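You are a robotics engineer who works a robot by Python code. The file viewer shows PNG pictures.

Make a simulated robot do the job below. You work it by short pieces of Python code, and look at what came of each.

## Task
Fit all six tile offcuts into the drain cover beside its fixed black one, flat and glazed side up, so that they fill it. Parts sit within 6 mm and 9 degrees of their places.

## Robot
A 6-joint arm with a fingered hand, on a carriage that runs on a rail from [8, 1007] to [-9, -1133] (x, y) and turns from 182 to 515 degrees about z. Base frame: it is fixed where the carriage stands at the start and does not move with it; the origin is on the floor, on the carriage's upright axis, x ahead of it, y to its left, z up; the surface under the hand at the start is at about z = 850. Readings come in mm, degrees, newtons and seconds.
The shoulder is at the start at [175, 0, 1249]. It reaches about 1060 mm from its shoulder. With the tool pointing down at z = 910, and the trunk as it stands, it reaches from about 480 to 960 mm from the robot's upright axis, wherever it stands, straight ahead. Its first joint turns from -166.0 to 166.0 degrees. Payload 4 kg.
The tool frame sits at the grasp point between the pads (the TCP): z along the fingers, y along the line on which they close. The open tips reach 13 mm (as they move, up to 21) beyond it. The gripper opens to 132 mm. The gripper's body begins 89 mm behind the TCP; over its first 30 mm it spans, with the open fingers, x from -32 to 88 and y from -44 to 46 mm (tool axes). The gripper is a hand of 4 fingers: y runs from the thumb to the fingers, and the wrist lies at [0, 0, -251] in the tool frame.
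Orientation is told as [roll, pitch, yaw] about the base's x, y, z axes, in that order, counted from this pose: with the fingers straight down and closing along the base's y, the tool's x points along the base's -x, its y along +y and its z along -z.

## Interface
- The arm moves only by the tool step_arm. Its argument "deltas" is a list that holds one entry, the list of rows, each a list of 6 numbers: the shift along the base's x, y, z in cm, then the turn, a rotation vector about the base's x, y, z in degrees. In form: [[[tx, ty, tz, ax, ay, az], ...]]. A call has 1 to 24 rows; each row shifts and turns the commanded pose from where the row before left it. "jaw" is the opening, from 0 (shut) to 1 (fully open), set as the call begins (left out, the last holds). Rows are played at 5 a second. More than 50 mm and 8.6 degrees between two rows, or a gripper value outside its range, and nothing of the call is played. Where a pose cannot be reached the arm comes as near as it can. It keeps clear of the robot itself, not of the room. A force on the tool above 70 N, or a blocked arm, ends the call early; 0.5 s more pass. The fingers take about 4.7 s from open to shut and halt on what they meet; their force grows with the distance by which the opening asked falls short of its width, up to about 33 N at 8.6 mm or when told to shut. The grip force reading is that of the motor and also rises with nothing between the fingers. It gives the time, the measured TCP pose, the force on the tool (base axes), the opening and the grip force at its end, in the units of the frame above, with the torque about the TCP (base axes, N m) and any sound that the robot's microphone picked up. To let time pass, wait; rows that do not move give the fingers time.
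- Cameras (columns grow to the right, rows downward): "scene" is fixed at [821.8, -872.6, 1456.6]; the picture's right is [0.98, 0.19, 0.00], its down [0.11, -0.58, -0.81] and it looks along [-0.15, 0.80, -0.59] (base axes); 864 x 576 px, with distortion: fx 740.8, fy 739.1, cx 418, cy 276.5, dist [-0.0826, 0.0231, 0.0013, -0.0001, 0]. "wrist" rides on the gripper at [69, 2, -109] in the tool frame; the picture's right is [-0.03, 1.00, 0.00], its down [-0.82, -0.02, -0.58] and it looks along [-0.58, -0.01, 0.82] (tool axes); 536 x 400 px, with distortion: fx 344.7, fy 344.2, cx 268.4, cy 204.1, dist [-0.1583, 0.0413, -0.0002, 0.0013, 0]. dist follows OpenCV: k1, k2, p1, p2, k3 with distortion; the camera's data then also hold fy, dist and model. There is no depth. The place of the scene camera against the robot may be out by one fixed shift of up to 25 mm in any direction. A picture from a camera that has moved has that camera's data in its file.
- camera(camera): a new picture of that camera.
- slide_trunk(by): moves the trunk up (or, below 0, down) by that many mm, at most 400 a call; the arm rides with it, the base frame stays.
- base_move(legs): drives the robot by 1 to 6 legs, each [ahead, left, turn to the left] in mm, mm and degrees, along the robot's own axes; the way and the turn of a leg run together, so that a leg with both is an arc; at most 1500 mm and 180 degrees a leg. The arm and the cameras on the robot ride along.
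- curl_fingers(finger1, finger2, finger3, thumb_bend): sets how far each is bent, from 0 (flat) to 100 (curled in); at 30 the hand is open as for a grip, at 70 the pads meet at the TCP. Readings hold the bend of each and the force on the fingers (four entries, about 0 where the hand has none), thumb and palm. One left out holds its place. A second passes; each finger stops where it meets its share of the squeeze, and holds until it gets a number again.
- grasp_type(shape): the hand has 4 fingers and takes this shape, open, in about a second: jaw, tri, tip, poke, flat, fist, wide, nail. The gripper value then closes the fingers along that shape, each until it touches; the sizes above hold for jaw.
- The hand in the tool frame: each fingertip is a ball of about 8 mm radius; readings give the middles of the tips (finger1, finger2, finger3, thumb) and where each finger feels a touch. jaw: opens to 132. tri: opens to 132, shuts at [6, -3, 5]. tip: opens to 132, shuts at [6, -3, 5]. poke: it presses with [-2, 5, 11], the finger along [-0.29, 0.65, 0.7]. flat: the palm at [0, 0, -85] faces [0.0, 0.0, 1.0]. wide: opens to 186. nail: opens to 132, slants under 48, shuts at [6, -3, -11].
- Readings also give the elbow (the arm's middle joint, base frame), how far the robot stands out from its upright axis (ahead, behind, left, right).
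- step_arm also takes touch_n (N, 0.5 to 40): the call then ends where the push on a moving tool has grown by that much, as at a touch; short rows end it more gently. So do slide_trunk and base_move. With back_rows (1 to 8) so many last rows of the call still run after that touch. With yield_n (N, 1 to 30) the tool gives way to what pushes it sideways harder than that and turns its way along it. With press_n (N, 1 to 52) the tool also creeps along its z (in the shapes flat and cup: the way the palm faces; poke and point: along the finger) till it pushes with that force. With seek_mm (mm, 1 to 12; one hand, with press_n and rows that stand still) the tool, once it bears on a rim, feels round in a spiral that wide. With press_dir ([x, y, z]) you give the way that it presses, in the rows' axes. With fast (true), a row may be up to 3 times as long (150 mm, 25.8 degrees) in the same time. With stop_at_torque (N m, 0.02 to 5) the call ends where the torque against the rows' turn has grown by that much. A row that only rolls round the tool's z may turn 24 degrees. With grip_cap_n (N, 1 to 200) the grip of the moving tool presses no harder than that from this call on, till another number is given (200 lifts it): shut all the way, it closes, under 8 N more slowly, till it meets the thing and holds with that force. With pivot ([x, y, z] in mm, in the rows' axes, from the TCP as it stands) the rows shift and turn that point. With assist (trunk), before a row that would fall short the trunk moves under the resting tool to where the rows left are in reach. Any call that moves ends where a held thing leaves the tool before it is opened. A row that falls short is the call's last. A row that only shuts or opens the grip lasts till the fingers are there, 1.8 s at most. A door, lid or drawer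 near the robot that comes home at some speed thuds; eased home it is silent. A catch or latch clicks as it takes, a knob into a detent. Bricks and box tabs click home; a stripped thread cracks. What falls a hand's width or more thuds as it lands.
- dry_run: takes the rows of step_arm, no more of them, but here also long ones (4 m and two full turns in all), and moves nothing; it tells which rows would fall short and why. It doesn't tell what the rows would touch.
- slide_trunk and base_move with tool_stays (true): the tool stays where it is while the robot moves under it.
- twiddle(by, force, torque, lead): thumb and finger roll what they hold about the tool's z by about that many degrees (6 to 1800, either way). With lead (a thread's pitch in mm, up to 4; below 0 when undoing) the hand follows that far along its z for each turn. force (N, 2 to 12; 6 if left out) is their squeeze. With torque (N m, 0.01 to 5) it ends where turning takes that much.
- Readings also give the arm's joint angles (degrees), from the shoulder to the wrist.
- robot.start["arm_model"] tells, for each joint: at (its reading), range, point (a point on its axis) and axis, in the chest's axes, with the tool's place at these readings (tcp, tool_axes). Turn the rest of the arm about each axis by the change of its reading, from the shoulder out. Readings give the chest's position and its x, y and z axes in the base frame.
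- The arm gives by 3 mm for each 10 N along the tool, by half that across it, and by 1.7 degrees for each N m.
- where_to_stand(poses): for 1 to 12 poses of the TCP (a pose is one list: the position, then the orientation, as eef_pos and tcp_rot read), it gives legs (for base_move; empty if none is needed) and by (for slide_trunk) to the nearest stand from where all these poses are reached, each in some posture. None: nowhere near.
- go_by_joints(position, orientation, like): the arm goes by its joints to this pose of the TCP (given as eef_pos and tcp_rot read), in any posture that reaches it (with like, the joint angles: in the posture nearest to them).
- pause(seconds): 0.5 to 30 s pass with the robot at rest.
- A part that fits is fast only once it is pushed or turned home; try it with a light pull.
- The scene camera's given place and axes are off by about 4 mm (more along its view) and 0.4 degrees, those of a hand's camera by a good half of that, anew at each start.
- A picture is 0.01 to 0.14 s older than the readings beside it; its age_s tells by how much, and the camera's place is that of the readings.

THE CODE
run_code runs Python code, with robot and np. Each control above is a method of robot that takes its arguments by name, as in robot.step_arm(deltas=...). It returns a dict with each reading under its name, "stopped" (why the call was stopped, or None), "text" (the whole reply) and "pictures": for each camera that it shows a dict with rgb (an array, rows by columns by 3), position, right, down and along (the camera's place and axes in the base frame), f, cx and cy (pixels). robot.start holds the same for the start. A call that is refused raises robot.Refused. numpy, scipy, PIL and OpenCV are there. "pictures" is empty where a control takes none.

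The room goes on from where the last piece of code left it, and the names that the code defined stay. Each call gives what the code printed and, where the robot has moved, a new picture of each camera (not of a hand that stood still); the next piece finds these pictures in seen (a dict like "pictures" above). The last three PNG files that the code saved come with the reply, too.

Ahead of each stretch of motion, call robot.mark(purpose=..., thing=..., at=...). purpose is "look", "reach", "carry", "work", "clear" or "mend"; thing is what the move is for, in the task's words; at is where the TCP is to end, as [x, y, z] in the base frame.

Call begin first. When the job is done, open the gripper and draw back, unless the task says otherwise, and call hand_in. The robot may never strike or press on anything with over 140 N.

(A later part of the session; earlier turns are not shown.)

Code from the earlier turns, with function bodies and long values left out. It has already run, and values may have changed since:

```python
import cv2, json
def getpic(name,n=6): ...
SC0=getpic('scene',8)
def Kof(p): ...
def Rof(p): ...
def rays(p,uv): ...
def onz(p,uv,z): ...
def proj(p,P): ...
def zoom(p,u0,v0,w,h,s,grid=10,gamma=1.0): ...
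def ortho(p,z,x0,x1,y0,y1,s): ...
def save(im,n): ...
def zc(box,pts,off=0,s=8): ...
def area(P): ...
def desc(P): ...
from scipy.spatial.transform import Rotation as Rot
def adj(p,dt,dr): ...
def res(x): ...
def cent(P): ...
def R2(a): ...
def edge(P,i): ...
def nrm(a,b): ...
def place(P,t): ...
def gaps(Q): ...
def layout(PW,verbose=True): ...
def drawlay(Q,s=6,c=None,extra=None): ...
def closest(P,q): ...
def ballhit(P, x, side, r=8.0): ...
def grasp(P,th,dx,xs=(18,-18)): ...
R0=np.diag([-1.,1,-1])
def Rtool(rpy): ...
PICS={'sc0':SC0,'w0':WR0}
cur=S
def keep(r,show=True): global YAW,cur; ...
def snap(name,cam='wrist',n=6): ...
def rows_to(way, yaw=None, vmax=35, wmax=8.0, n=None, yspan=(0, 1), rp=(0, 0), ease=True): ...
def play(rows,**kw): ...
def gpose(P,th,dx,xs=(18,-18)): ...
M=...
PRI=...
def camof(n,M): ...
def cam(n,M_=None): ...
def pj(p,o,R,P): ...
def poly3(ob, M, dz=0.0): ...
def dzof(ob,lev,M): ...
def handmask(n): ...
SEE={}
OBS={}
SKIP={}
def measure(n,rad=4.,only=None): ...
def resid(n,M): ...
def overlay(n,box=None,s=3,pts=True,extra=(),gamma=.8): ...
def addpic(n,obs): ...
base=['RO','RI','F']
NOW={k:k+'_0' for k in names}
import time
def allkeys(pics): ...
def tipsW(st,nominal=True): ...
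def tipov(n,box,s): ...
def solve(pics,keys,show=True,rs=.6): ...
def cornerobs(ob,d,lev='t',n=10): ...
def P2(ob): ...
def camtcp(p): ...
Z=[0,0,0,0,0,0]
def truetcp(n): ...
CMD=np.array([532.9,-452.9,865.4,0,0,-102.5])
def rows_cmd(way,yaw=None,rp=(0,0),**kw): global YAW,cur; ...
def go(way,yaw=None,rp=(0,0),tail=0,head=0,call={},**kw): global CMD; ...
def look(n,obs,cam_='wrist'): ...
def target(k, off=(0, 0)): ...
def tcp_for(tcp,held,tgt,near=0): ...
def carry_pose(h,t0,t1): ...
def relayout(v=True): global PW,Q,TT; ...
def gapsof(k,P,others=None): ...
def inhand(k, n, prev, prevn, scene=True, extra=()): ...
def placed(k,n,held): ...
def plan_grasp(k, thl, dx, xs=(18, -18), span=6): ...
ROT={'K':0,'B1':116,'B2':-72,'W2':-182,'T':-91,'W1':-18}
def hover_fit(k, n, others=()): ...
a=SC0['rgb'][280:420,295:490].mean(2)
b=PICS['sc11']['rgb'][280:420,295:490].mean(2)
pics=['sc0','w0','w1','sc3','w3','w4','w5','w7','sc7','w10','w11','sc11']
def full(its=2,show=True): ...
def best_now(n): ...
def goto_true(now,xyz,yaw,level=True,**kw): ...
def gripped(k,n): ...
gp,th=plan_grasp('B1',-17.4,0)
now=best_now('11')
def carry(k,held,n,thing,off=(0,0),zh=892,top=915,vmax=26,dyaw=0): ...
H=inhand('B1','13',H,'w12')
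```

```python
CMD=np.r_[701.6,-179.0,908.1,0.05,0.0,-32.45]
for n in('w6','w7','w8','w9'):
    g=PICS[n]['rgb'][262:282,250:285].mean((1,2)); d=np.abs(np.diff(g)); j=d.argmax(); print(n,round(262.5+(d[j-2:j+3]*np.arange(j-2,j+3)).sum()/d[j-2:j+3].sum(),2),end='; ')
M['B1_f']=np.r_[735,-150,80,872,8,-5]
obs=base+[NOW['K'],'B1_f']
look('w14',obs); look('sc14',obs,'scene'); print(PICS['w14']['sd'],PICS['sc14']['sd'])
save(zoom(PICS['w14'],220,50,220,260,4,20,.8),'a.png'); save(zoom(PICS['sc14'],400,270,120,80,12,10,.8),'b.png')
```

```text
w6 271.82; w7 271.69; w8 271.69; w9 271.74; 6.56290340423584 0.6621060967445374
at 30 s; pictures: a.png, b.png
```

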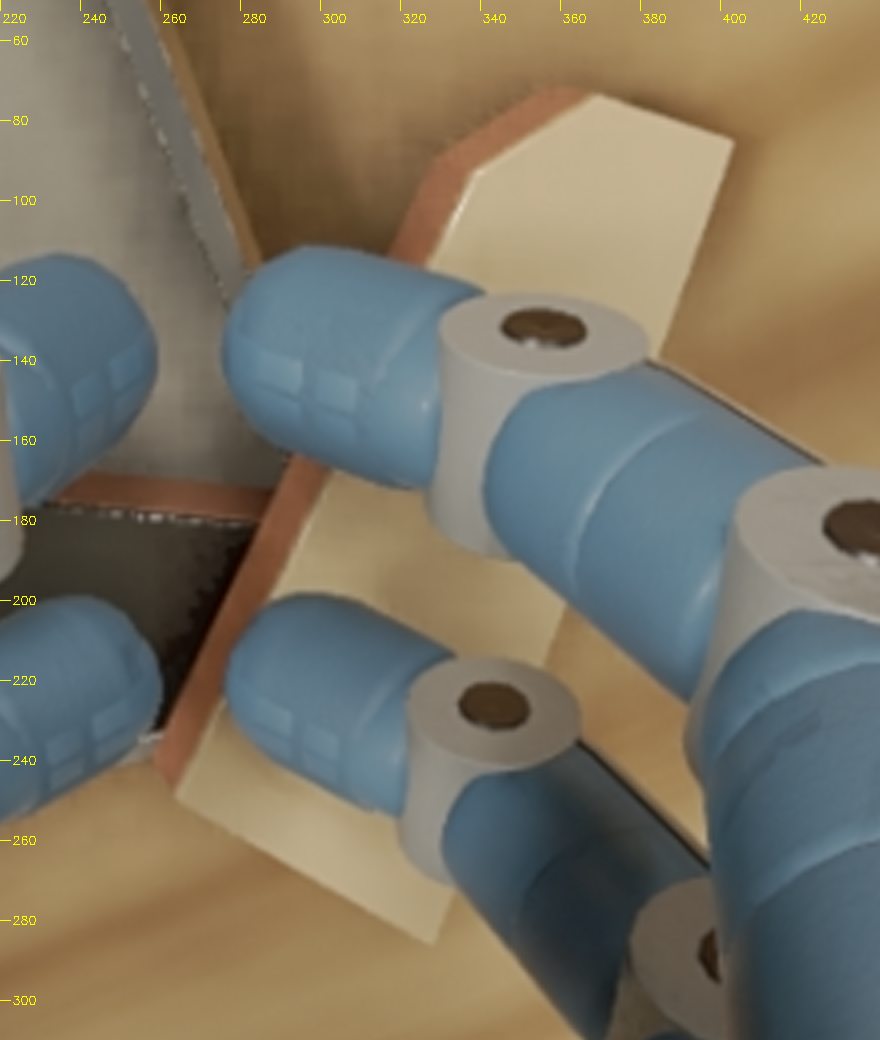

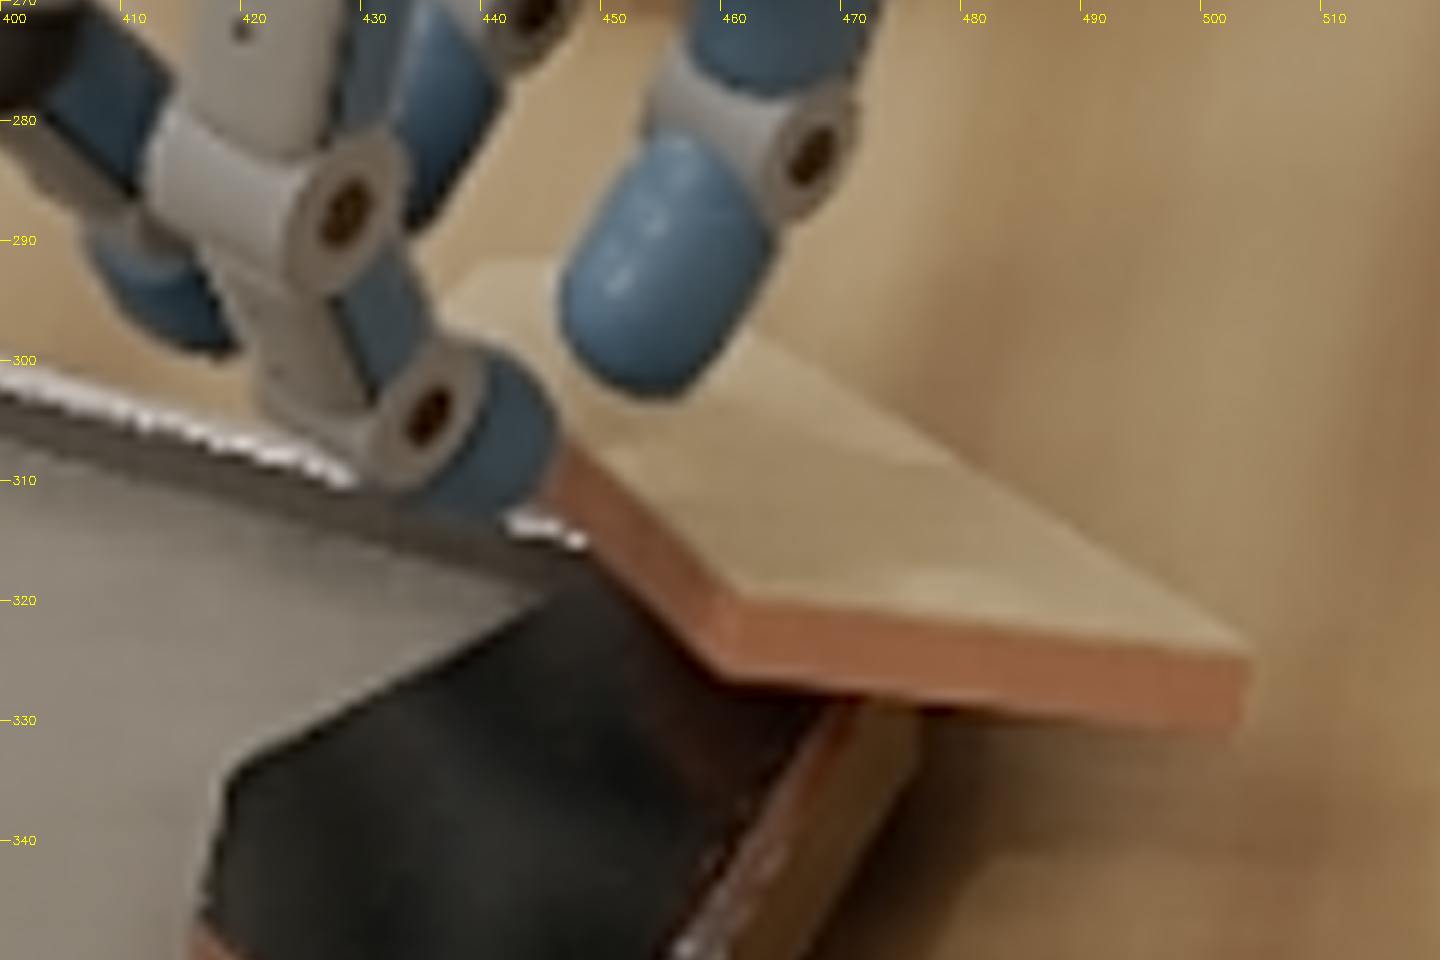

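```python
for rad in(5,3): measure('w14',rad); OBS['w14']=[e for e in OBS['w14'] if e[0]!='B1_f']; solve(['w14'],['ew14'],rad<4,2)
Cw=cornerobs('B1_f',dict(enumerate(zc((220,50),[(176,795),(433,945),(735,143),(596,93),(476,174)],0,4))))
Cs=cornerobs('B1_f',dict(zip([0,1,3],zc((400,270),[(738,595),(1255,652),(482,258)],0,12))),n=3)
OBS['w14']=Cw; OBS['sc14']=Cs
solve(['w14','sc14'],['B1_f'],False,100); solve(['w14','sc14'],['B1_f'],True,3)
measure('w14',3); measure('sc14',2); OBS['w14']+=Cw; solve(['w14','sc14'],['ew14','B1_f'],True,1)
print(poly3('B1_f',M).round(1)); print(poly3('B1_f',M,M['h'][0]).round(1))
print(poly3('F',M).round(1)); print(poly3('RO',M).round(1))
M['tray_save']=M['tray'].copy(); solve(['sc14'],['tray']); print(M['tray_save']); M['tray']=M['tray_save'].copy()
save(overlay('w14'),'a.png')
Qd={'RI':P2('RI'),'RO':P2('RO'),'F':P2('F'),'B1':P2('B1_f'),'b':poly3('B1_f',M,9.5)[:,:2]}
save(drawlay(Qd,5,np.array([720,-160.])),'b.png')
```

```text
ew14 [-0.39, -0.18, 0.54, 0.0, -0.04, 0.03]
{'w14': (204, 0.71)}
B1_f [736.87, -165.01, 78.87, 877.26, -19.61, 4.46] +- [0.11, 0.07, 0.13, 0.2, 0.26, 0.26]
{'w14': (100, 0.18), 'sc14': (18, 0.31)}
ew14 [-0.46, -0.08, 0.45, 0.0, -0.07, 0.04]
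B1_f [736.65, -165.22, 78.81, 877.63, -19.68, 4.55] +- [0.1, 0.1, 0.12, 0.15, 0.19, 0.2]
{'w14': (434, 0.36), 'sc14': (1036, 0.14)}
[[ 738.  -206.3  892.2]
 [ 788.  -196.6  884.6]
 [ 715.  -113.1  860.7]
 [ 699.4 -125.2  866.4]
 [ 697.6 -140.5  872. ]]
[[ 737.2 -209.5  883.3]
 [ 787.3 -199.8  875.7]
 [ 714.3 -116.3  851.8]
 [ 698.7 -128.4  857.4]
 [ 696.9 -143.7  863.1]]
[[ 723.8 -179.8  873.2]
 [ 689.5 -219.8  873.2]
 [ 690.3 -242.1  873.2]
 [ 724.9 -276.   873.2]
 [ 747.6 -184.8  873.2]]
[[ 607.  -145.8  871. ]
 [ 571.7 -292.6  871. ]
 [ 718.5 -328.   871. ]
 [ 753.8 -181.2  871. ]]
tray [662.88, -236.89, -13.65] +- [0.11, 0.15, 0.13]
{'sc14': (1036, 0.14)}
[ 662.75293434 -236.89749609  -13.54990518]
at 30 s; pictures: a.png, b.png
```

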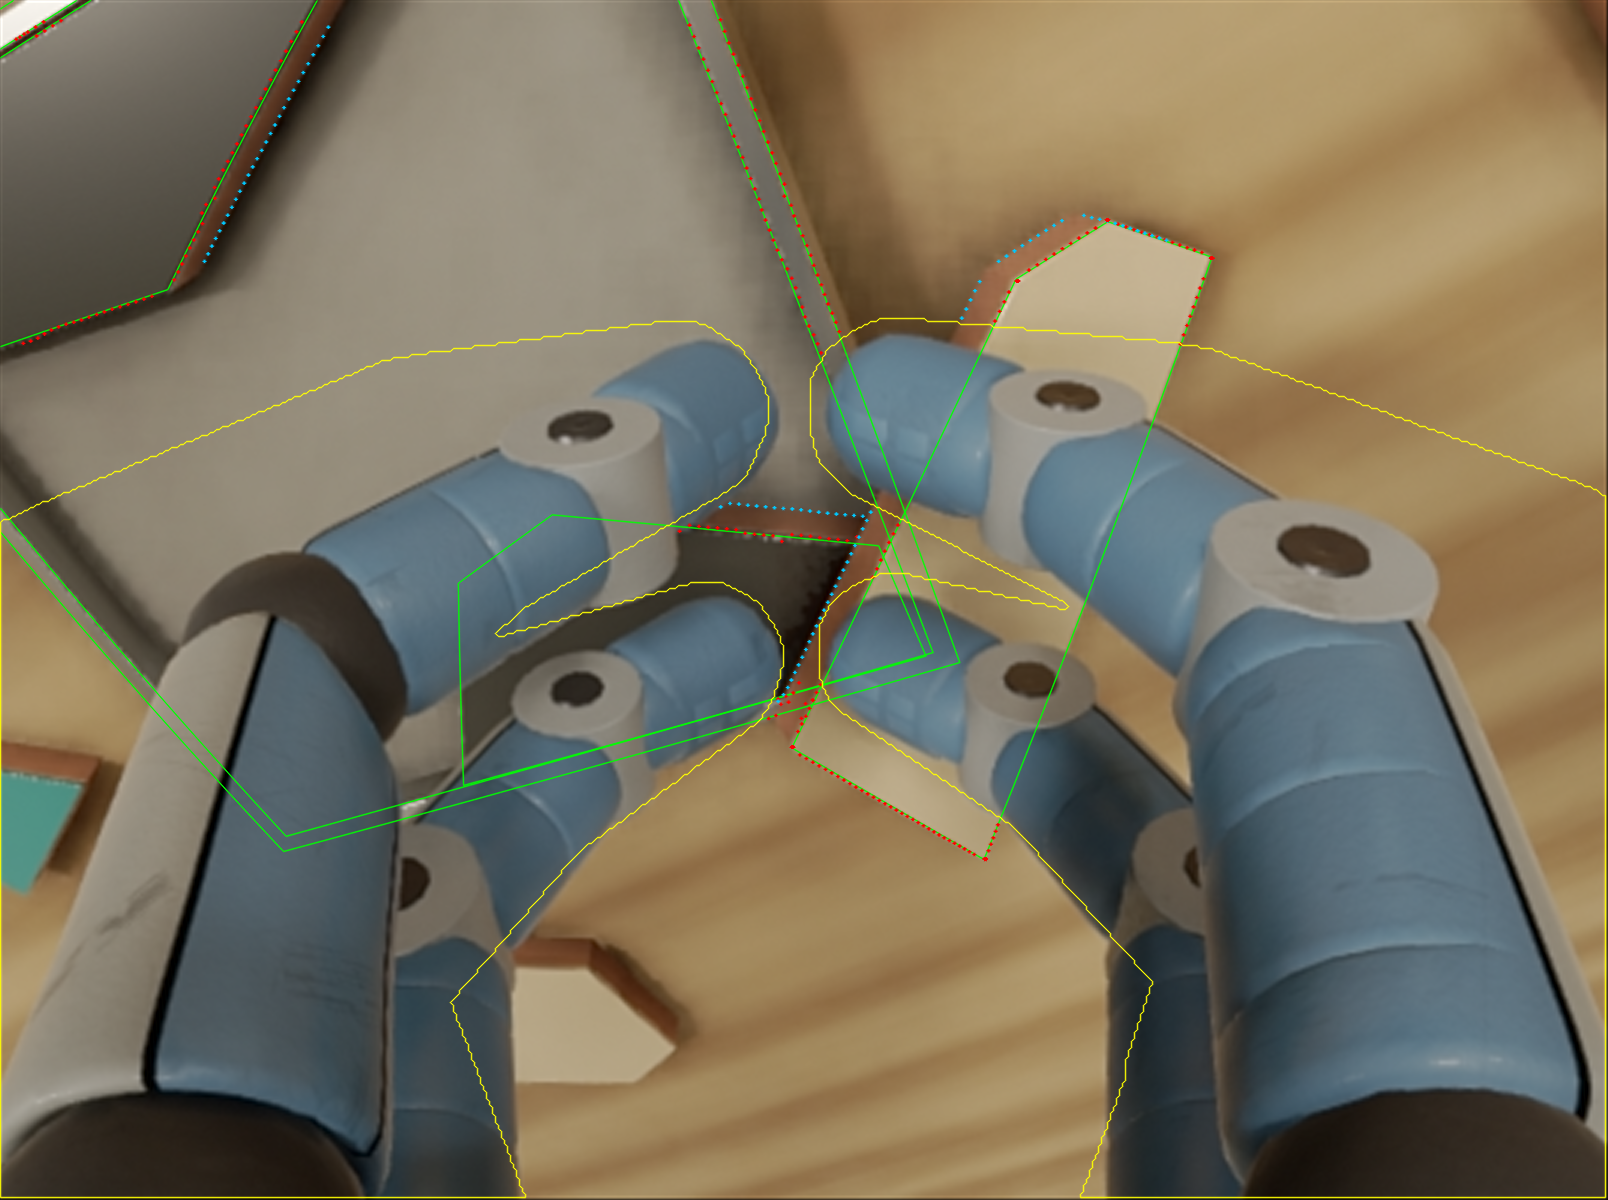

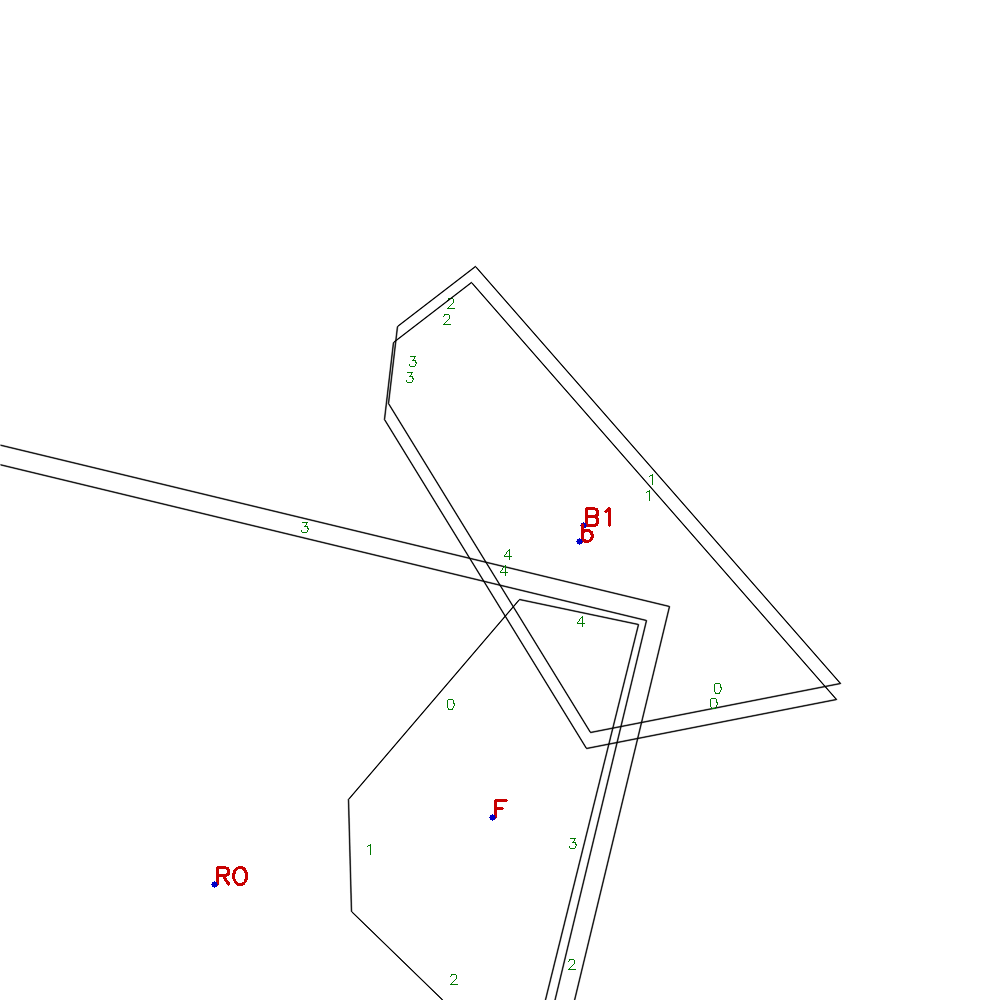

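```python
def Tpose(v): return Rot.from_euler('xyz',v[3:6],degrees=True).as_matrix(),np.array(v[:3],float)
def Tobj(t): return Rot.from_rotvec(np.radians([t[4],t[5],0])).as_matrix()@Rot.from_euler('z',t[2],degrees=True).as_matrix(),np.array([t[0],t[1],t[3]])
def tilted_grasp(ob,thl,dx,up):
    V=M['v'+ob.split('_')[0]].reshape(-1,2); g2,g=gpose(V,thl,dx); Ro,to=Tobj(M[ob])
    Rh=Ro@Rot.from_euler('z',thl,degrees=True).as_matrix()
    return np.r_[to+Ro@np.r_[g2,up],Rot.from_matrix(Rh).as_euler('xyz',degrees=True)],g
def prism_dist(q,V,ztop,zbot):
    inside=all((q[:2]-V[i])@nrm(*edge(V,i))<=0 for i in range(len(V)))
    return np.hypot(0 if inside else closest(V,q[:2])[0],max(q[2]-ztop,zbot-q[2],0))
def clear(v,w,ob):
    Rh,t=Tpose(v); Ro,to=Tobj(M[ob]); V=M['v'+ob.split('_')[0]].reshape(-1,2); ro,ri=P2('RO'),P2('RI'); out=[]
    for x,s in[(18,1),(-18,1),(-18,-1),(18,-1)]:
        q=t+Rh@R0@np.array([x,s*(w/2+8),5])
        out.append([prism_dist(Ro.T@(q-to),V,0,-9.5)-8,min([prism_dist(q,np.array([ro[i],ro[(i+1)%4],ri[(i+1)%4],ri[i]]),871,852) for i in range(4)]+[prism_dist(q,P2('F'),873.2,863),q[2]-851.9])-8])
    return np.array(out).T.round(1)
G,g=tilted_grasp('B1_f',-134.2,4,3.2); Pre,_=tilted_grasp('B1_f',-134.2,4,22); print(G,Pre,g['w'],g['skew'],g['m'])
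for w in(56,48,42,36): print(w,clear(G,w,'B1_f').tolist())
CMD=np.r_[701.6,-178.7,907.9,0.05,0.0,-32.45]
way=[(CMD[:3]+Pre[:3])/2+[0,0,7],Pre[:3]]
rows=rows_cmd(way,Pre[5],tuple(Pre[3:5]),n=8)
p=CMD[:3].copy(); Rr=Rot.from_euler('xyz',CMD[3:],degrees=True); mn=[]
for i,r in enumerate(rows):
    p=p+np.array(r[:3])*10; Rr=Rot.from_rotvec(r[3:],degrees=True)*Rr
    mn.append(min(clear(np.r_[p,Rr.as_euler('xyz',degrees=True)],w,'B1_f').min() for w in(0,15,30,45,56)))
print(mn); dr=robot.dry_run(deltas=[rows])['text']; print(dr)
if min(mn)>4 and 'every row' in dr:
    robot.mark(purpose='mend',thing='long beige tile offcut',at=[float(v) for v in G[:3]])
    go(way,Pre[5],tuple(Pre[3:5]),n=8,tail=1,call=dict(jaw=56/132))
    look('w15',obs); look('sc15',obs,'scene'); measure('w15',5); save(overlay('w15'),'a.png')
```

```text
[ 738.10936146 -167.60382976  881.77004032  -15.20550071  -13.45432708  -53.58119581] [ 739.57127619 -161.27975298  899.41398711  -15.20550071  -13.45432708  -53.58119581] [np.float64(43.6439723450275), np.float64(37.50653656487661)] -0.03442142233573264 [np.float64(33.6023814675411), np.float64(14.00728304576148), np.float64(43.70581741872317), np.float64(29.628036572395942)]
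56 [[9.2, 6.2, 6.1, 9.2], [3.8, 12.2, 9.2, 3.3]]
48 [[5.2, 2.2, 2.2, 5.2], [4.8, 13.2, 8.2, 2.1]]
42 [[2.2, -0.8, -0.8, 2.3], [5.6, 14.0, 7.5, 1.3]]
36 [[-0.8, -3.8, -3.8, -0.7], [6.4, 11.5, 6.7, 0.6]]
[np.float64(10.3), np.float64(11.9), np.float64(11.5), np.float64(11.3), np.float64(10.9), np.float64(9.8), np.float64(9.3), np.float64(9.0)]
every row is in reach
fingertips at the last pose, as now bent (base frame): [[737.0, -145.0, 888.0], [758.0, -173.0, 896.0], [740.0, -185.0, 902.0], [721.0, -155.0, 893.0]]
{'clock': 32.2, 'stopped': None, 'eef_pos': [739.5, -162.2, 899.5], 'tcp_rot': [-15.1, -13.8, -53.8], 'wrist_force': [-0.2, -0.1, 0.1], 'width': 55.2, 'finger_force': 0.1, 'bend': [53.0, 53.0, 53.0, 53.0], 'finger forces': [0.0, 0.0, 0.0, 0.1, 0.0, 0.0], 'fingertips': [[18.0, 34.8, 5.3], [-18.5, 36.4, 5.2], [-17.8, -35.9, 5.2], [17.7, -36.4, 5.1]], 'joint angles': [8.8, 38.0, 0.0, 113.6, -36.8, 35.4, -11.6]}
   extra {"joints allow a turn about the tool's z of": [180.0, -160.0]}
CMD [ 739.57 -161.28  899.41  -15.21  -13.45  -53.58]
at 32 s; pictures: scene, wrist, a.png
```

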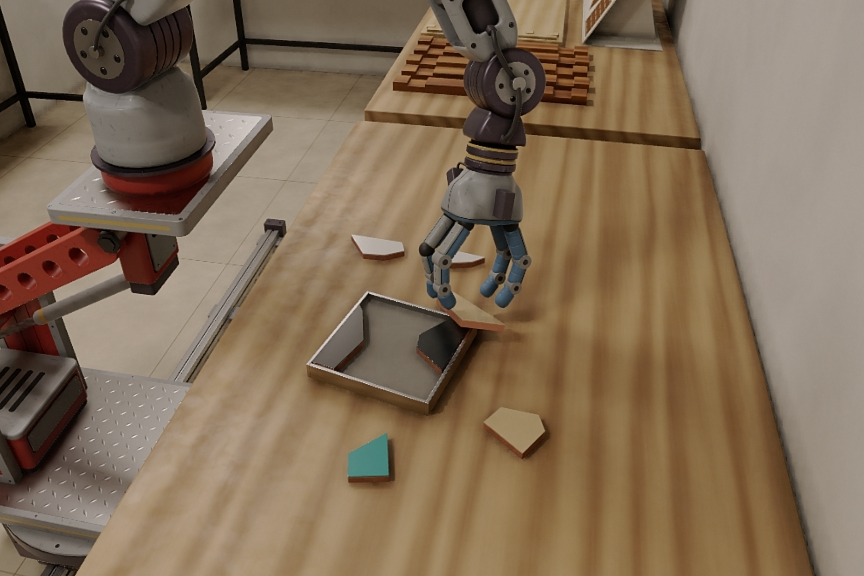

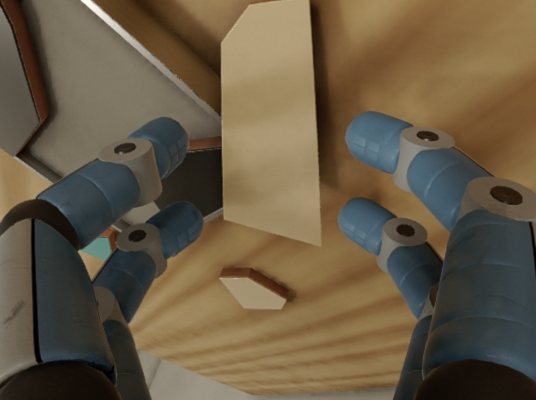

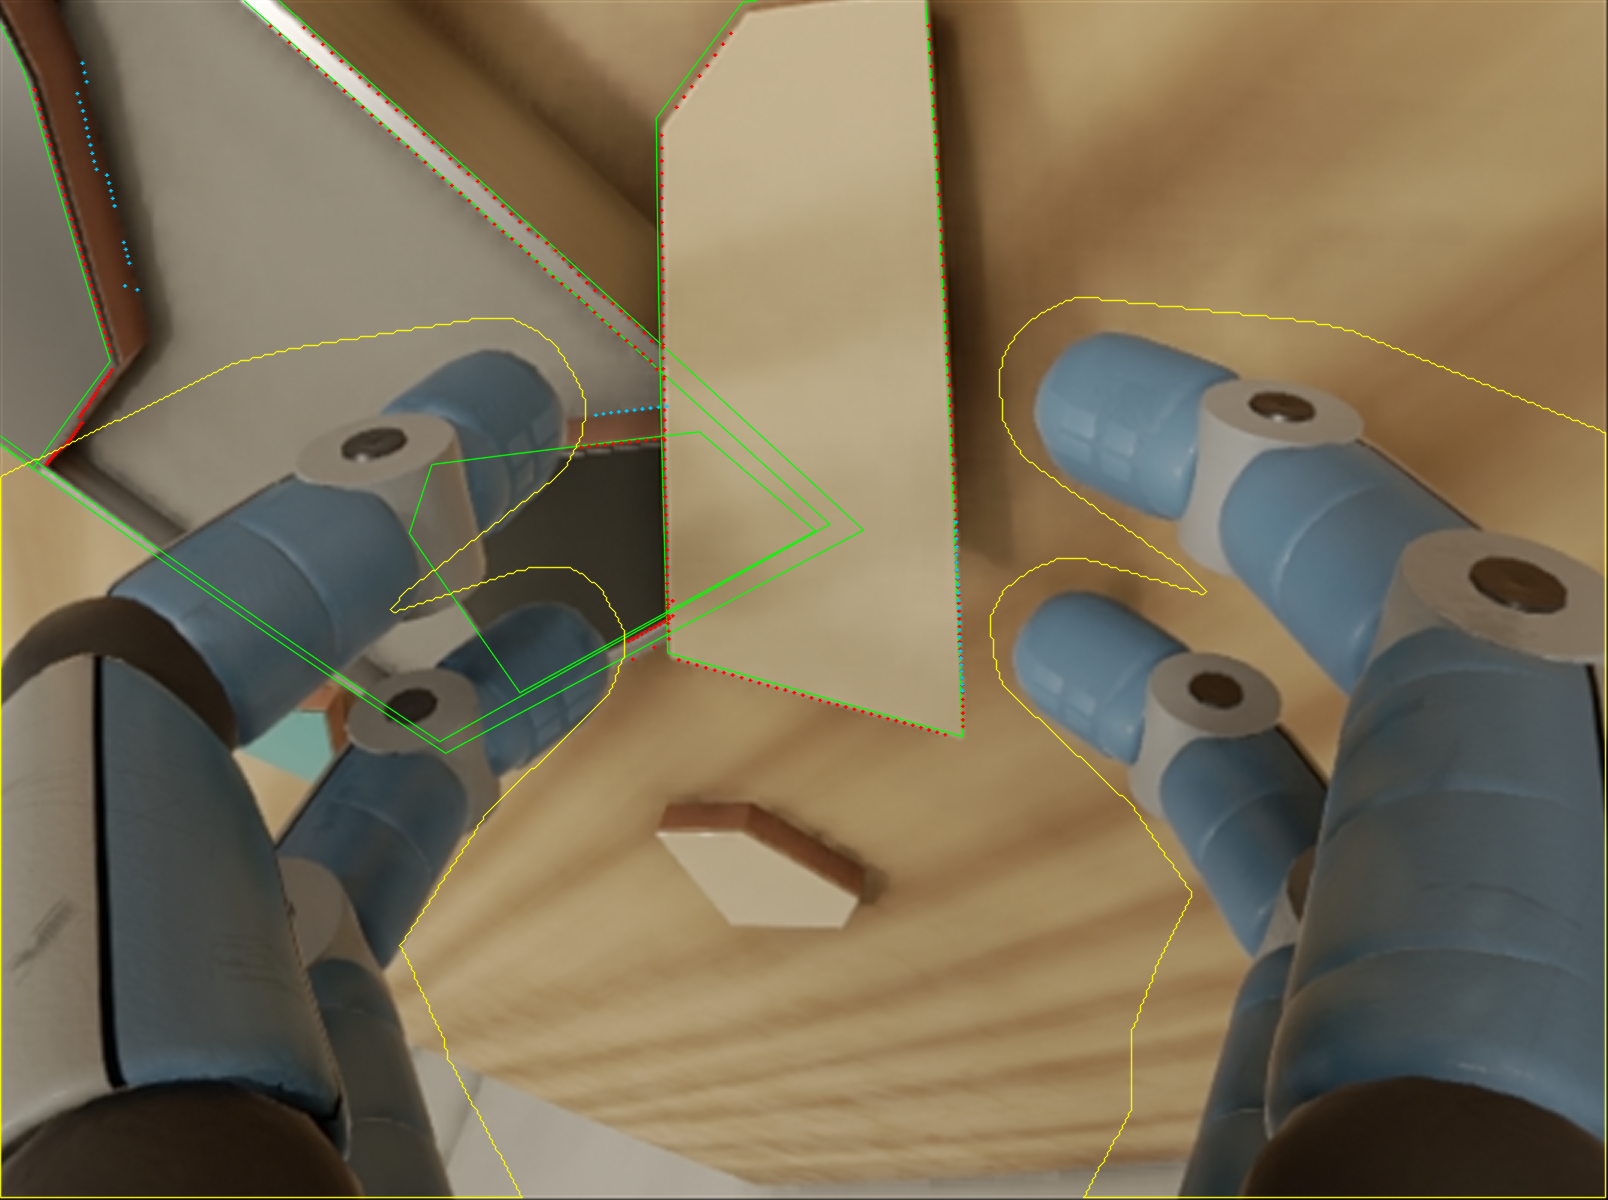

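```python
solve(['w15'],['ew15'],False,2)
SKIP['sc15']={('F',3,'g'),('F',3,'b'),('RI',1,'t'),('F',4,'t'),('RO',2,'t')}
SEE['w15'].append('B2_0')
pics=['sc0','w0','w1','sc3','w3','w4','w5','w7','sc7','w10','w11','sc11','w14','w15','sc15']
full()
G,g=tilted_grasp('B1_f',-134.2,4,3.1); now=best_now('15'); print(G,now,now-CMD)
print(clear(G,36,'B1_f'))
save(overlay('w15'),'a.png')
go([CMD[:3]+G[:3]-now[:3]],CMD[5],tuple(CMD[3:5]),vmax=5,ease=False,call=dict(touch_n=3))
look('w16',obs)
for rad in(5,3): measure('w16',rad); solve(['w16'],['ew16'],rad<4,1)
t=truetcp('w16'); Ro,to=Tobj(M['B1_f']); print(t,'in tile frame',Ro.T@(t[:3]-to),Ro.T@(G[:3]-to)); print(clear(t,55,'B1_f'),clear(t,36,'B1_f'))
```

```text
sc [-12.02, -6.02, -12.95, 0.03, -0.01, -0.19] +- [1.13, 0.71, 1.02, 0.06, 0.06, 0.05]
wm [-0.07, -0.46, -0.61, 0.09, -0.24, 0.23] +- [0.28, 0.33, 0.41, 0.06, 0.07, 0.06]
zt [852.43] +- [0.45]
h [9.47] +- [0.14]
gl [0.23] +- [0.12]
tray [662.59, -236.64, -13.61] +- [0.2, 0.17, 0.07]
ai [71.77] +- [0.09]
ao [75.55] +- [0.08]
hr [19.34] +- [0.17]
hf [12.0] +- [0.14]
B1_0 [951.0, -156.56, -0.09] +- [0.73, 0.73, 0.75]
K_0 [491.27, -371.77, -0.33] +- [0.64, 0.66, 0.43]
B2_0 [813.72, -334.34, -0.21] +- [0.73, 0.72, 1.23]
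W2_0 [703.46, -33.42, -0.31] +- [0.91, 0.92, 1.4]
T_0 [672.83, -403.89, 0.01] +- [0.79, 0.79, 1.42]
W1_0 [592.61, -24.65, -0.53] +- [0.83, 0.91, 1.27]
ew0 [0.49, -0.03, 0.34, 0.09, 0.14, -0.04]
ew1 [0.31, 0.35, -0.36, -0.12, 0.13, -0.1]
K_2 [532.82, -453.53, 2.61] +- [0.64, 0.65, 0.42]
ew3 [-0.21, -0.33, 0.13, 0.06, -0.03, -0.02]
ew4 [0.47, -0.19, 0.06, 0.03, 0.05, 0.0]
ew5 [-0.06, 0.16, 0.17, -0.02, -0.02, 0.01]
ew7 [-0.31, -0.19, -0.33, 0.01, -0.02, -0.03]
K_h7 [604.1, -244.31, 1.73, 887.67, 0.64, -0.51] +- [0.64, 0.65, 0.42, 0.54, 0.48, 0.53]
ew10 [0.04, 0.57, 0.15, -0.04, 0.01, 0.02]
K_in10 [603.62, -245.7, 2.21] +- [0.64, 0.65, 0.43]
ew11 [0.21, 0.03, -0.14, -0.01, 0.02, -0.0]
ew14 [-0.15, 0.09, 0.36, -0.01, -0.02, 0.02]
B1_f [736.65, -165.21, 78.61, 878.31, -19.72, 4.39] +- [0.71, 0.68, 0.75, 0.51, 0.21, 0.26]
ew15 [-0.09, -0.18, -0.42, 0.0, -0.04, 0.02]
{'sc0': (2003, 0.12), 'w0': (948, 0.13), 'w1': (695, 0.11), 'sc3': (223, 0.22), 'w3': (122, 0.26), 'w4': (152, 0.12), 'w5': (170, 0.17), 'w7': (236, 0.22), 'sc7': (584, 0.18), 'w10': (337, 0.29), 'w11': (177, 0.1), 'sc11': (899, 0.13), 'w14': (325, 0.16), 'w15': (621, 0.19), 'sc15': (930, 0.13)}
gap [2.14 1.45] rms 0.21
{'B1': array([ 660.7, -183. ,  115.9]), 'K': array([ 603.9, -244.6,    2.4]), 'B2': array([ 638.9, -276.3,  -72. ]), 'W2': array([ 693.8, -300.6,  177.7]), 'T': array([ 685.9, -267.1,  -90.9]), 'W1': array([ 651.3, -223.1,  -17.8])}
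t 31
[ 738.11030342 -167.71505182  882.39357291  -15.05939961  -13.63086002  -53.77583925] [ 740.79843157 -163.44462235  899.47549563  -15.14345783  -13.76252935  -53.86406979] [ 1.22715538 -2.16486937  0.06150852  0.06204288 -0.30820227 -0.28287399]
[[-0.8 -3.9 -3.9 -0.8]
 [ 7.  11.5  7.3  1. ]]
{'clock': 33.5, 'stopped': None, 'eef_pos': [736.5, -166.4, 881.5], 'tcp_rot': [-15.1, -13.8, -53.7], 'wrist_force': [0.3, -0.4, -0.5], 'width': 55.2, 'finger_force': 0.0, 'bend': [53.0, 53.0, 53.0, 53.0], 'finger forces': [0.1, 0.0, 0.1, 0.0, 0.0, 0.0], 'fingertips': [[18.0, 34.8, 5.3], [-18.5, 36.4, 5.2], [-17.8, -35.9, 5.2], [17.7, -36.4, 5.1]], 'joint angles': [9.2, 39.9, 0.0, 114.0, -39.0, 33.5, -9.5]}
   extra {"joints allow a turn about the tool's z of": [180.0, -160.0]}
CMD [ 736.88 -165.55  882.33  -15.21  -13.45  -53.58]
ew16 [1.31, 0.86, -0.57, -0.08, 0.05, 0.03]
{'w16': (470, 0.32)}
[ 737.5872911  -166.42891048  880.91840672  -15.11972841  -13.79424664  -53.68894381] in tile frame [-1.84621109 -1.14073674  2.1099206 ] [-3.44295089 -1.89835239  3.1       ]
[[ 9.4  6.4  5.   8.2]
 [ 3.  11.6  8.3  2. ]] [[-0.1 -3.1 -4.4 -1.2]
 [ 5.5 11.6  5.9 -0.3]]
at 34 s; pictures: scene, wrist, a.png
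```

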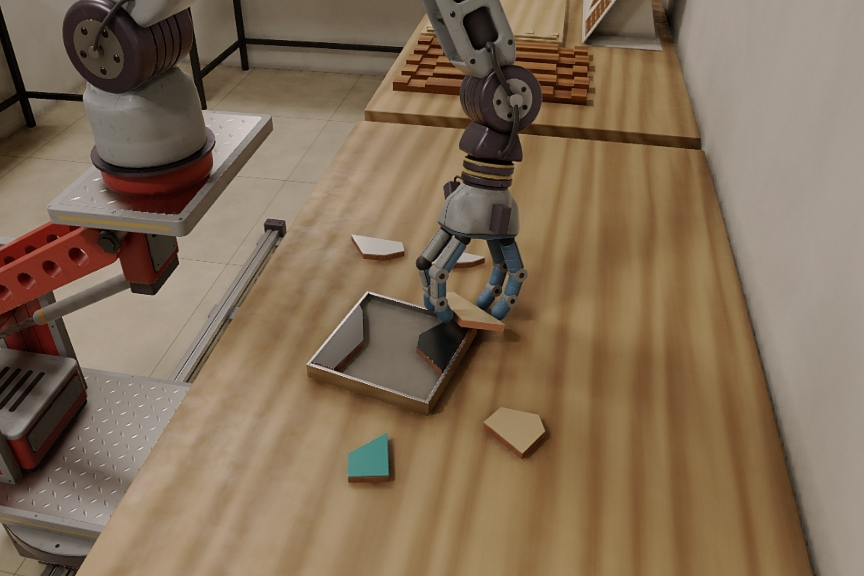

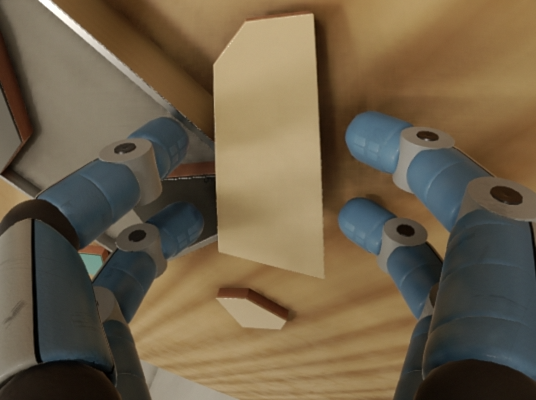

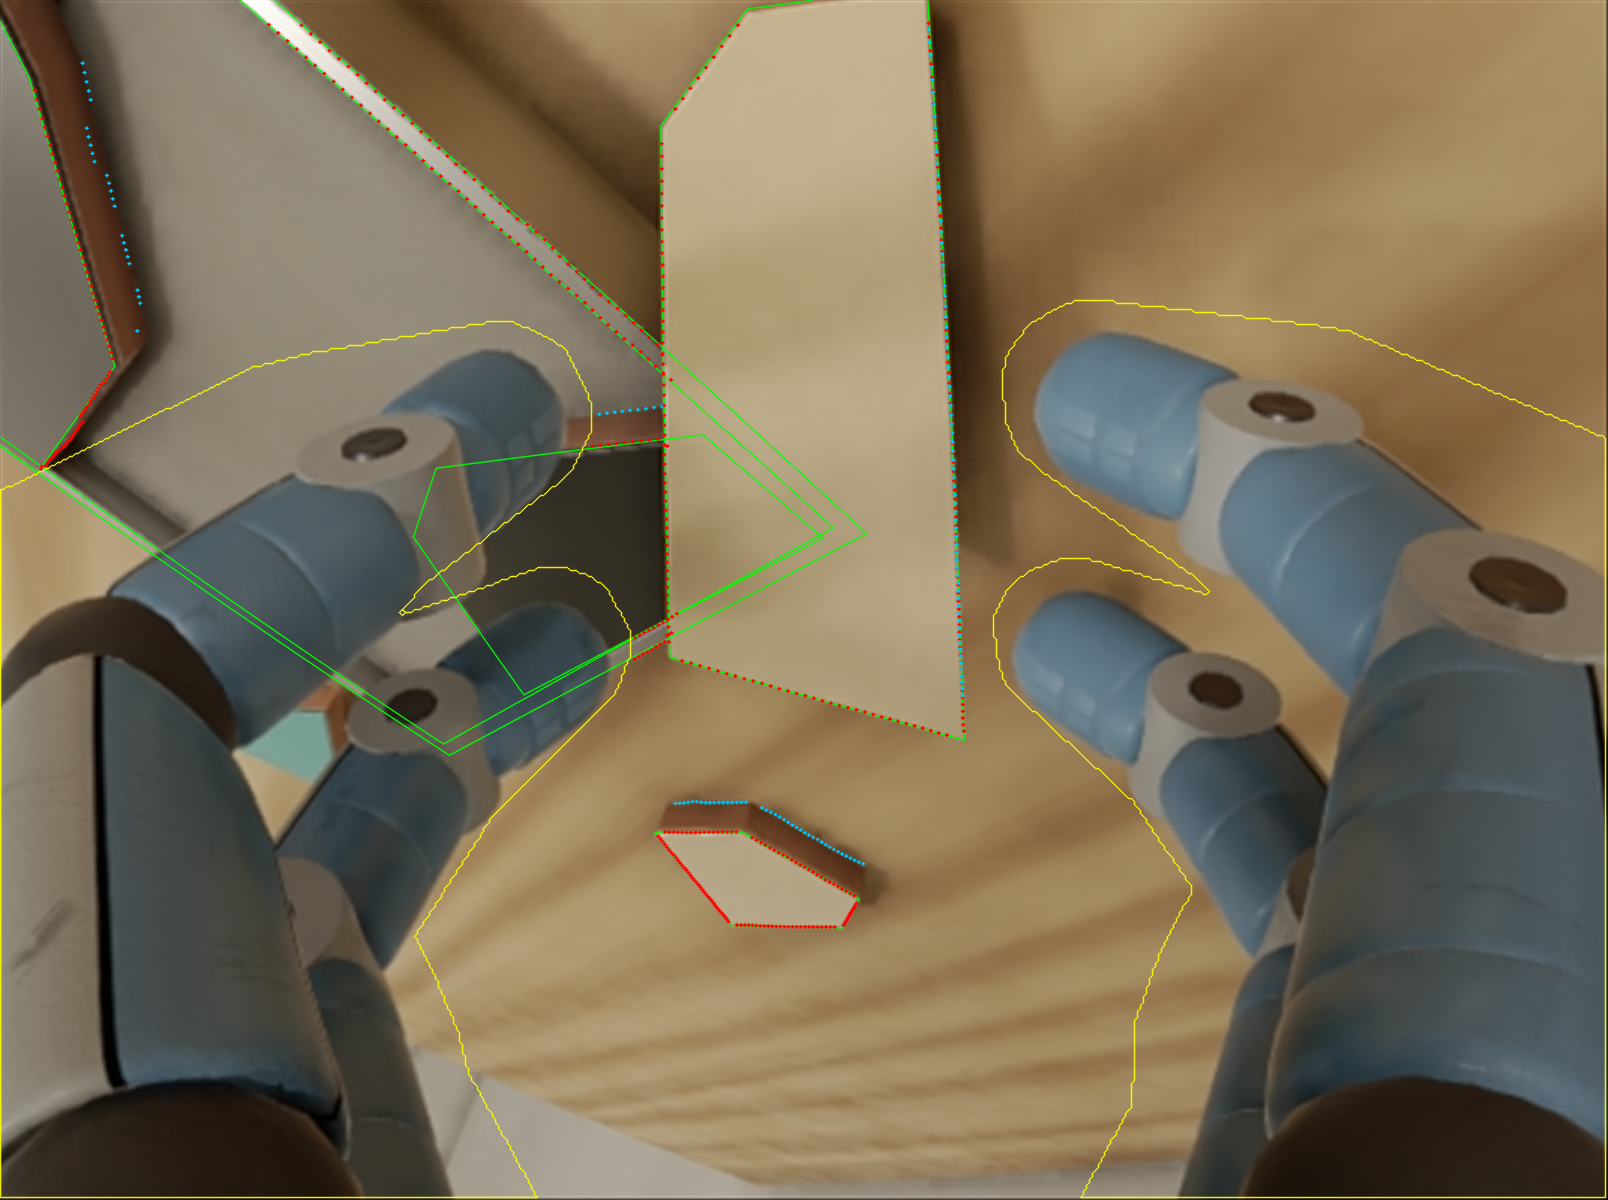

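```python
go([CMD[:3]+[.8,-1.6,1.2]],CMD[5],tuple(CMD[3:5]),n=1,tail=4,call=dict(jaw=0,grip_cap_n=10))
def fit_held(k,n,init,sig,obs_=None):
    ob=k+'_h'+n; M[ob]=init.copy(); PRI[ob]=(init.copy(),np.array(sig,float)); o=(base+[o for o in NOW.values() if '_in' in o])+[ob]
    look('w'+n,o); look('sc'+n,o,'scene'); SKIP['sc'+n]={('F',3,'g'),('F',3,'b'),('RI',1,'t')}
    for rad in(7,4,2.5):
        measure('w'+n,rad); measure('sc'+n,2); solve(['w'+n,'sc'+n],['ew'+n,ob],rad<3,rad/4)
    t=truetcp('w'+n); Ro,to=Tobj(M[ob]); Rh,th_=Tpose(t)
    print('true',t.round(2),'err',(t-CMD).round(2),'tcp in tile',(Ro.T@(th_-to)).round(2),Rot.from_matrix(Ro.T@Rh).as_euler('xyz',degrees=True).round(2)); return ob
H=fit_held('B1','17',M['B1_f'],[3,3,3,2,3,3]); save(overlay('w17',None,2),'a.png')
```

```text
{'clock': 35.0, 'stopped': None, 'eef_pos': [737.2, -168.5, 883.4], 'tcp_rot': [-15.1, -13.8, -53.7], 'wrist_force': [-0.6, 0.6, 0.0], 'width': 34.7, 'finger_force': 10.1, 'bend': [60.0, 58.0, 59.0, 60.0], 'finger forces': [8.2, 8.6, 8.6, 0.0, 8.8, 0.0], 'fingertips': [[18.1, 25.1, 4.6], [-17.9, 28.8, 5.2], [-17.9, -27.1, 5.0], [18.5, -23.0, 4.9]], 'joint angles': [9.5, 39.8, 0.0, 113.9, -38.8, 33.6, -9.9]}
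   extra {'mean force': [0.03, -0.07, -0.07], 'touch': [[17.7, 19.9, 5.1], [-19.4, 23.2, 5.7], [-18.4, -20.9, 5.1], [18.5, -17.8, 4.7]], "joints allow a turn about the tool's z of": [180.0, -160.0]}
CMD [ 737.68 -167.15  883.53  -15.21  -13.45  -53.58]
ew17 [0.03, -0.22, 0.44, 0.03, 0.01, 0.02]
B1_h17 [736.48, -164.91, 78.08, 878.45, -20.13, 5.37] +- [0.12, 0.13, 0.1, 0.14, 0.26, 0.35]
{'w17': (236, 0.21), 'sc17': (876, 0.14)}
true [ 737.88 -168.18  882.85  -15.06  -13.65  -53.65] err [ 0.2  -1.03 -0.68  0.14 -0.2  -0.06] tcp in tile [-4.29 -1.98  3.12] [   1.05   -0.26 -133.7 ]
at 35 s; pictures: scene, wrist, a.png
```

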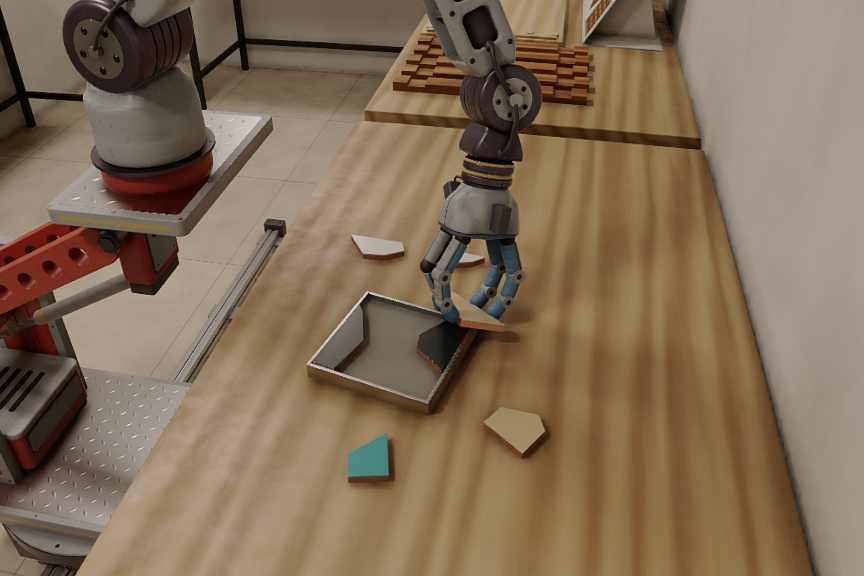

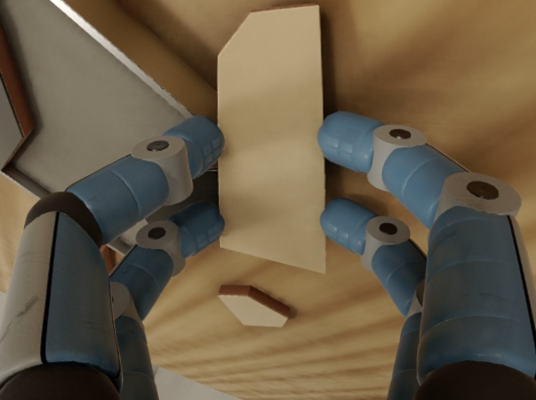

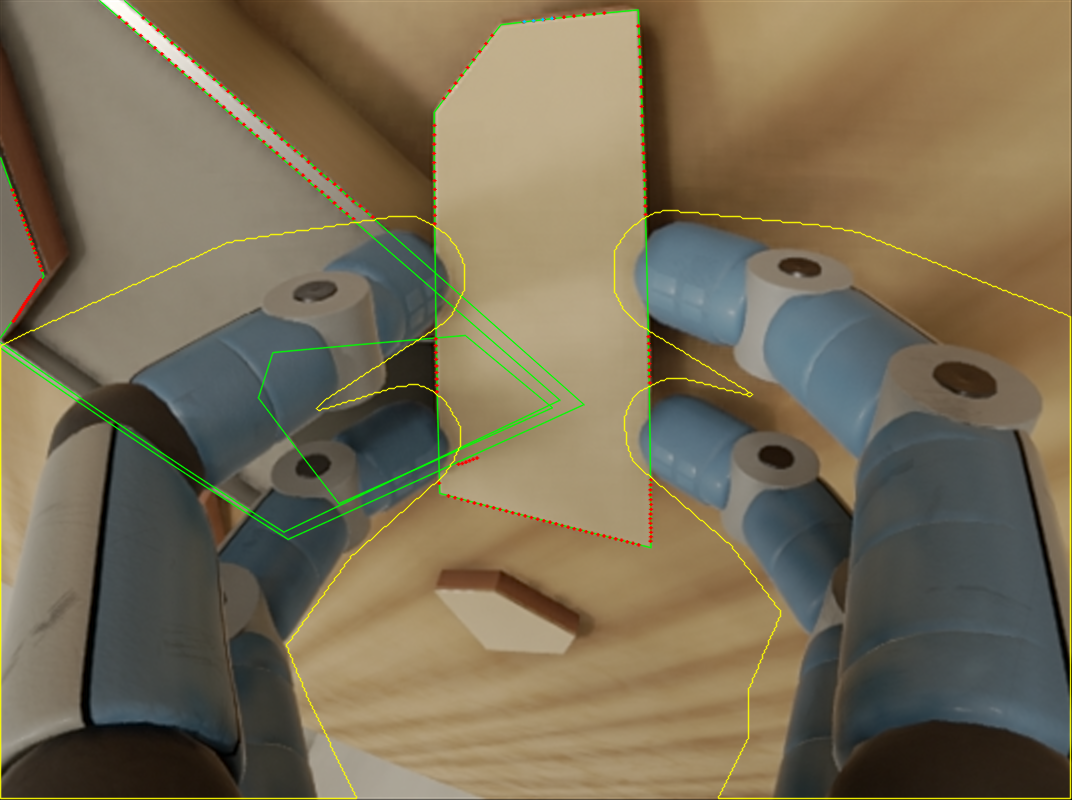

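```python
def tcp_for3(t,held,tgt,ztop):
    Ro,to=Tobj(held); Rh,th_=Tpose(t); Rn=Rot.from_euler('z',tgt[2],degrees=True).as_matrix()
    return np.r_[np.r_[tgt[:2],ztop]+Rn@Ro.T@(th_-to),Rot.from_matrix(Rn@Ro.T@Rh).as_euler('xyz',degrees=True)]
def carry_pose(h,t0,t1):
    Ro,to=Tobj(h); R0_,p0=Tpose(t0); R1,p1=Tpose(t1); D=R1@R0_.T; Rn=D@Ro; tn=p1+D@(to-p0)
    ax=np.cross([0,0,1],Rn[:,2]); rv=ax/(np.linalg.norm(ax)+1e-12)*np.arccos(np.clip(Rn[2,2],-1,1)); Rz=Rot.from_rotvec(-rv).as_matrix()@Rn
    return np.r_[tn[:2],np.degrees(np.arctan2(Rz[1,0],Rz[0,0])),tn[2],np.degrees(rv[:2])]
t=truetcp('w17'); Gt=tcp_for3(t,M[H],target('B1'),889); print(Gt)
p0=CMD[:3].copy(); way=[p0+[1,4,22],[*(p0[:2]*.3+Gt[:2]*.7),903],Gt[:3]]
kw=dict(vmax=14,yspan=(.05,.6))
rows=rows_cmd(way,Gt[5],tuple(Gt[3:5]),**kw)
p=t[:3].copy(); Rr=Rot.from_euler('xyz',t[3:],degrees=True); mn=[]; RO=P2('RO')
for r in rows:
    p=p+np.array(r[:3])*10; Rr=Rot.from_rotvec(r[3:],degrees=True)*Rr
    M['B1_x']=carry_pose(M[H],t,np.r_[p,Rr.as_euler('xyz',degrees=True)]); B=poly3('B1_x',M,9.5)
    pts=np.vstack([B[i]+np.linspace(0,1,15)[:,None]*(B[(i+1)%5]-B[i]) for i in range(5)])
    mn.append(round(float(min(prism_dist(q,RO,874,850) for q in pts)),1))
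print(mn)
if min(mn)>2:
    robot.mark(purpose='carry',thing='long beige tile offcut',at=[float(Gt[0]),float(Gt[1]),884.])
    go(way,Gt[5],tuple(Gt[3:5]),tail=1,**kw)
    H=inhand('B1','18',H,'w17'); print(gapsof('B1',P2(H)),target('B1'))
    save(overlay('w18'),'a.png'); save(overlay('sc18',(280,250,220,170),6),'b.png')
```

```text
[ 664.55655975 -186.12587326  892.11543175    1.04771109   -0.25792154  -17.90904264]
[5.0, 13.6, 15.0, 14.2, 14.6, 15.1, 12.4, 7.5, 4.6]
Traceback (most recent call last):
  File "code35", line 22, in <module>
    go(way,Gt[5],tuple(Gt[3:5]),tail=1,**kw)
    ~~^^^^^^^^^^^^^^^^^^^^^^^^^^^^^^^^^^^^^^
  File "code21", line 14, in go
    rows=[Z]*head+rows_cmd(way,yaw,rp,**kw)+[Z]*tail; r=play(rows,**call)
                                                        ~~~~^^^^^^^^^^^^^
  File "code8", line 41, in play
    r=keep(robot.step_arm(deltas=[rows[:24]],**kw)); rows=rows[24:]
           ~~~~~~~~~~~~~~^^^^^^^^^^^^^^^^^^^^^^^^^
Refused: row 2 steps farther than a row can; nothing moved
at 35 s; pictures: scene, wrist
```

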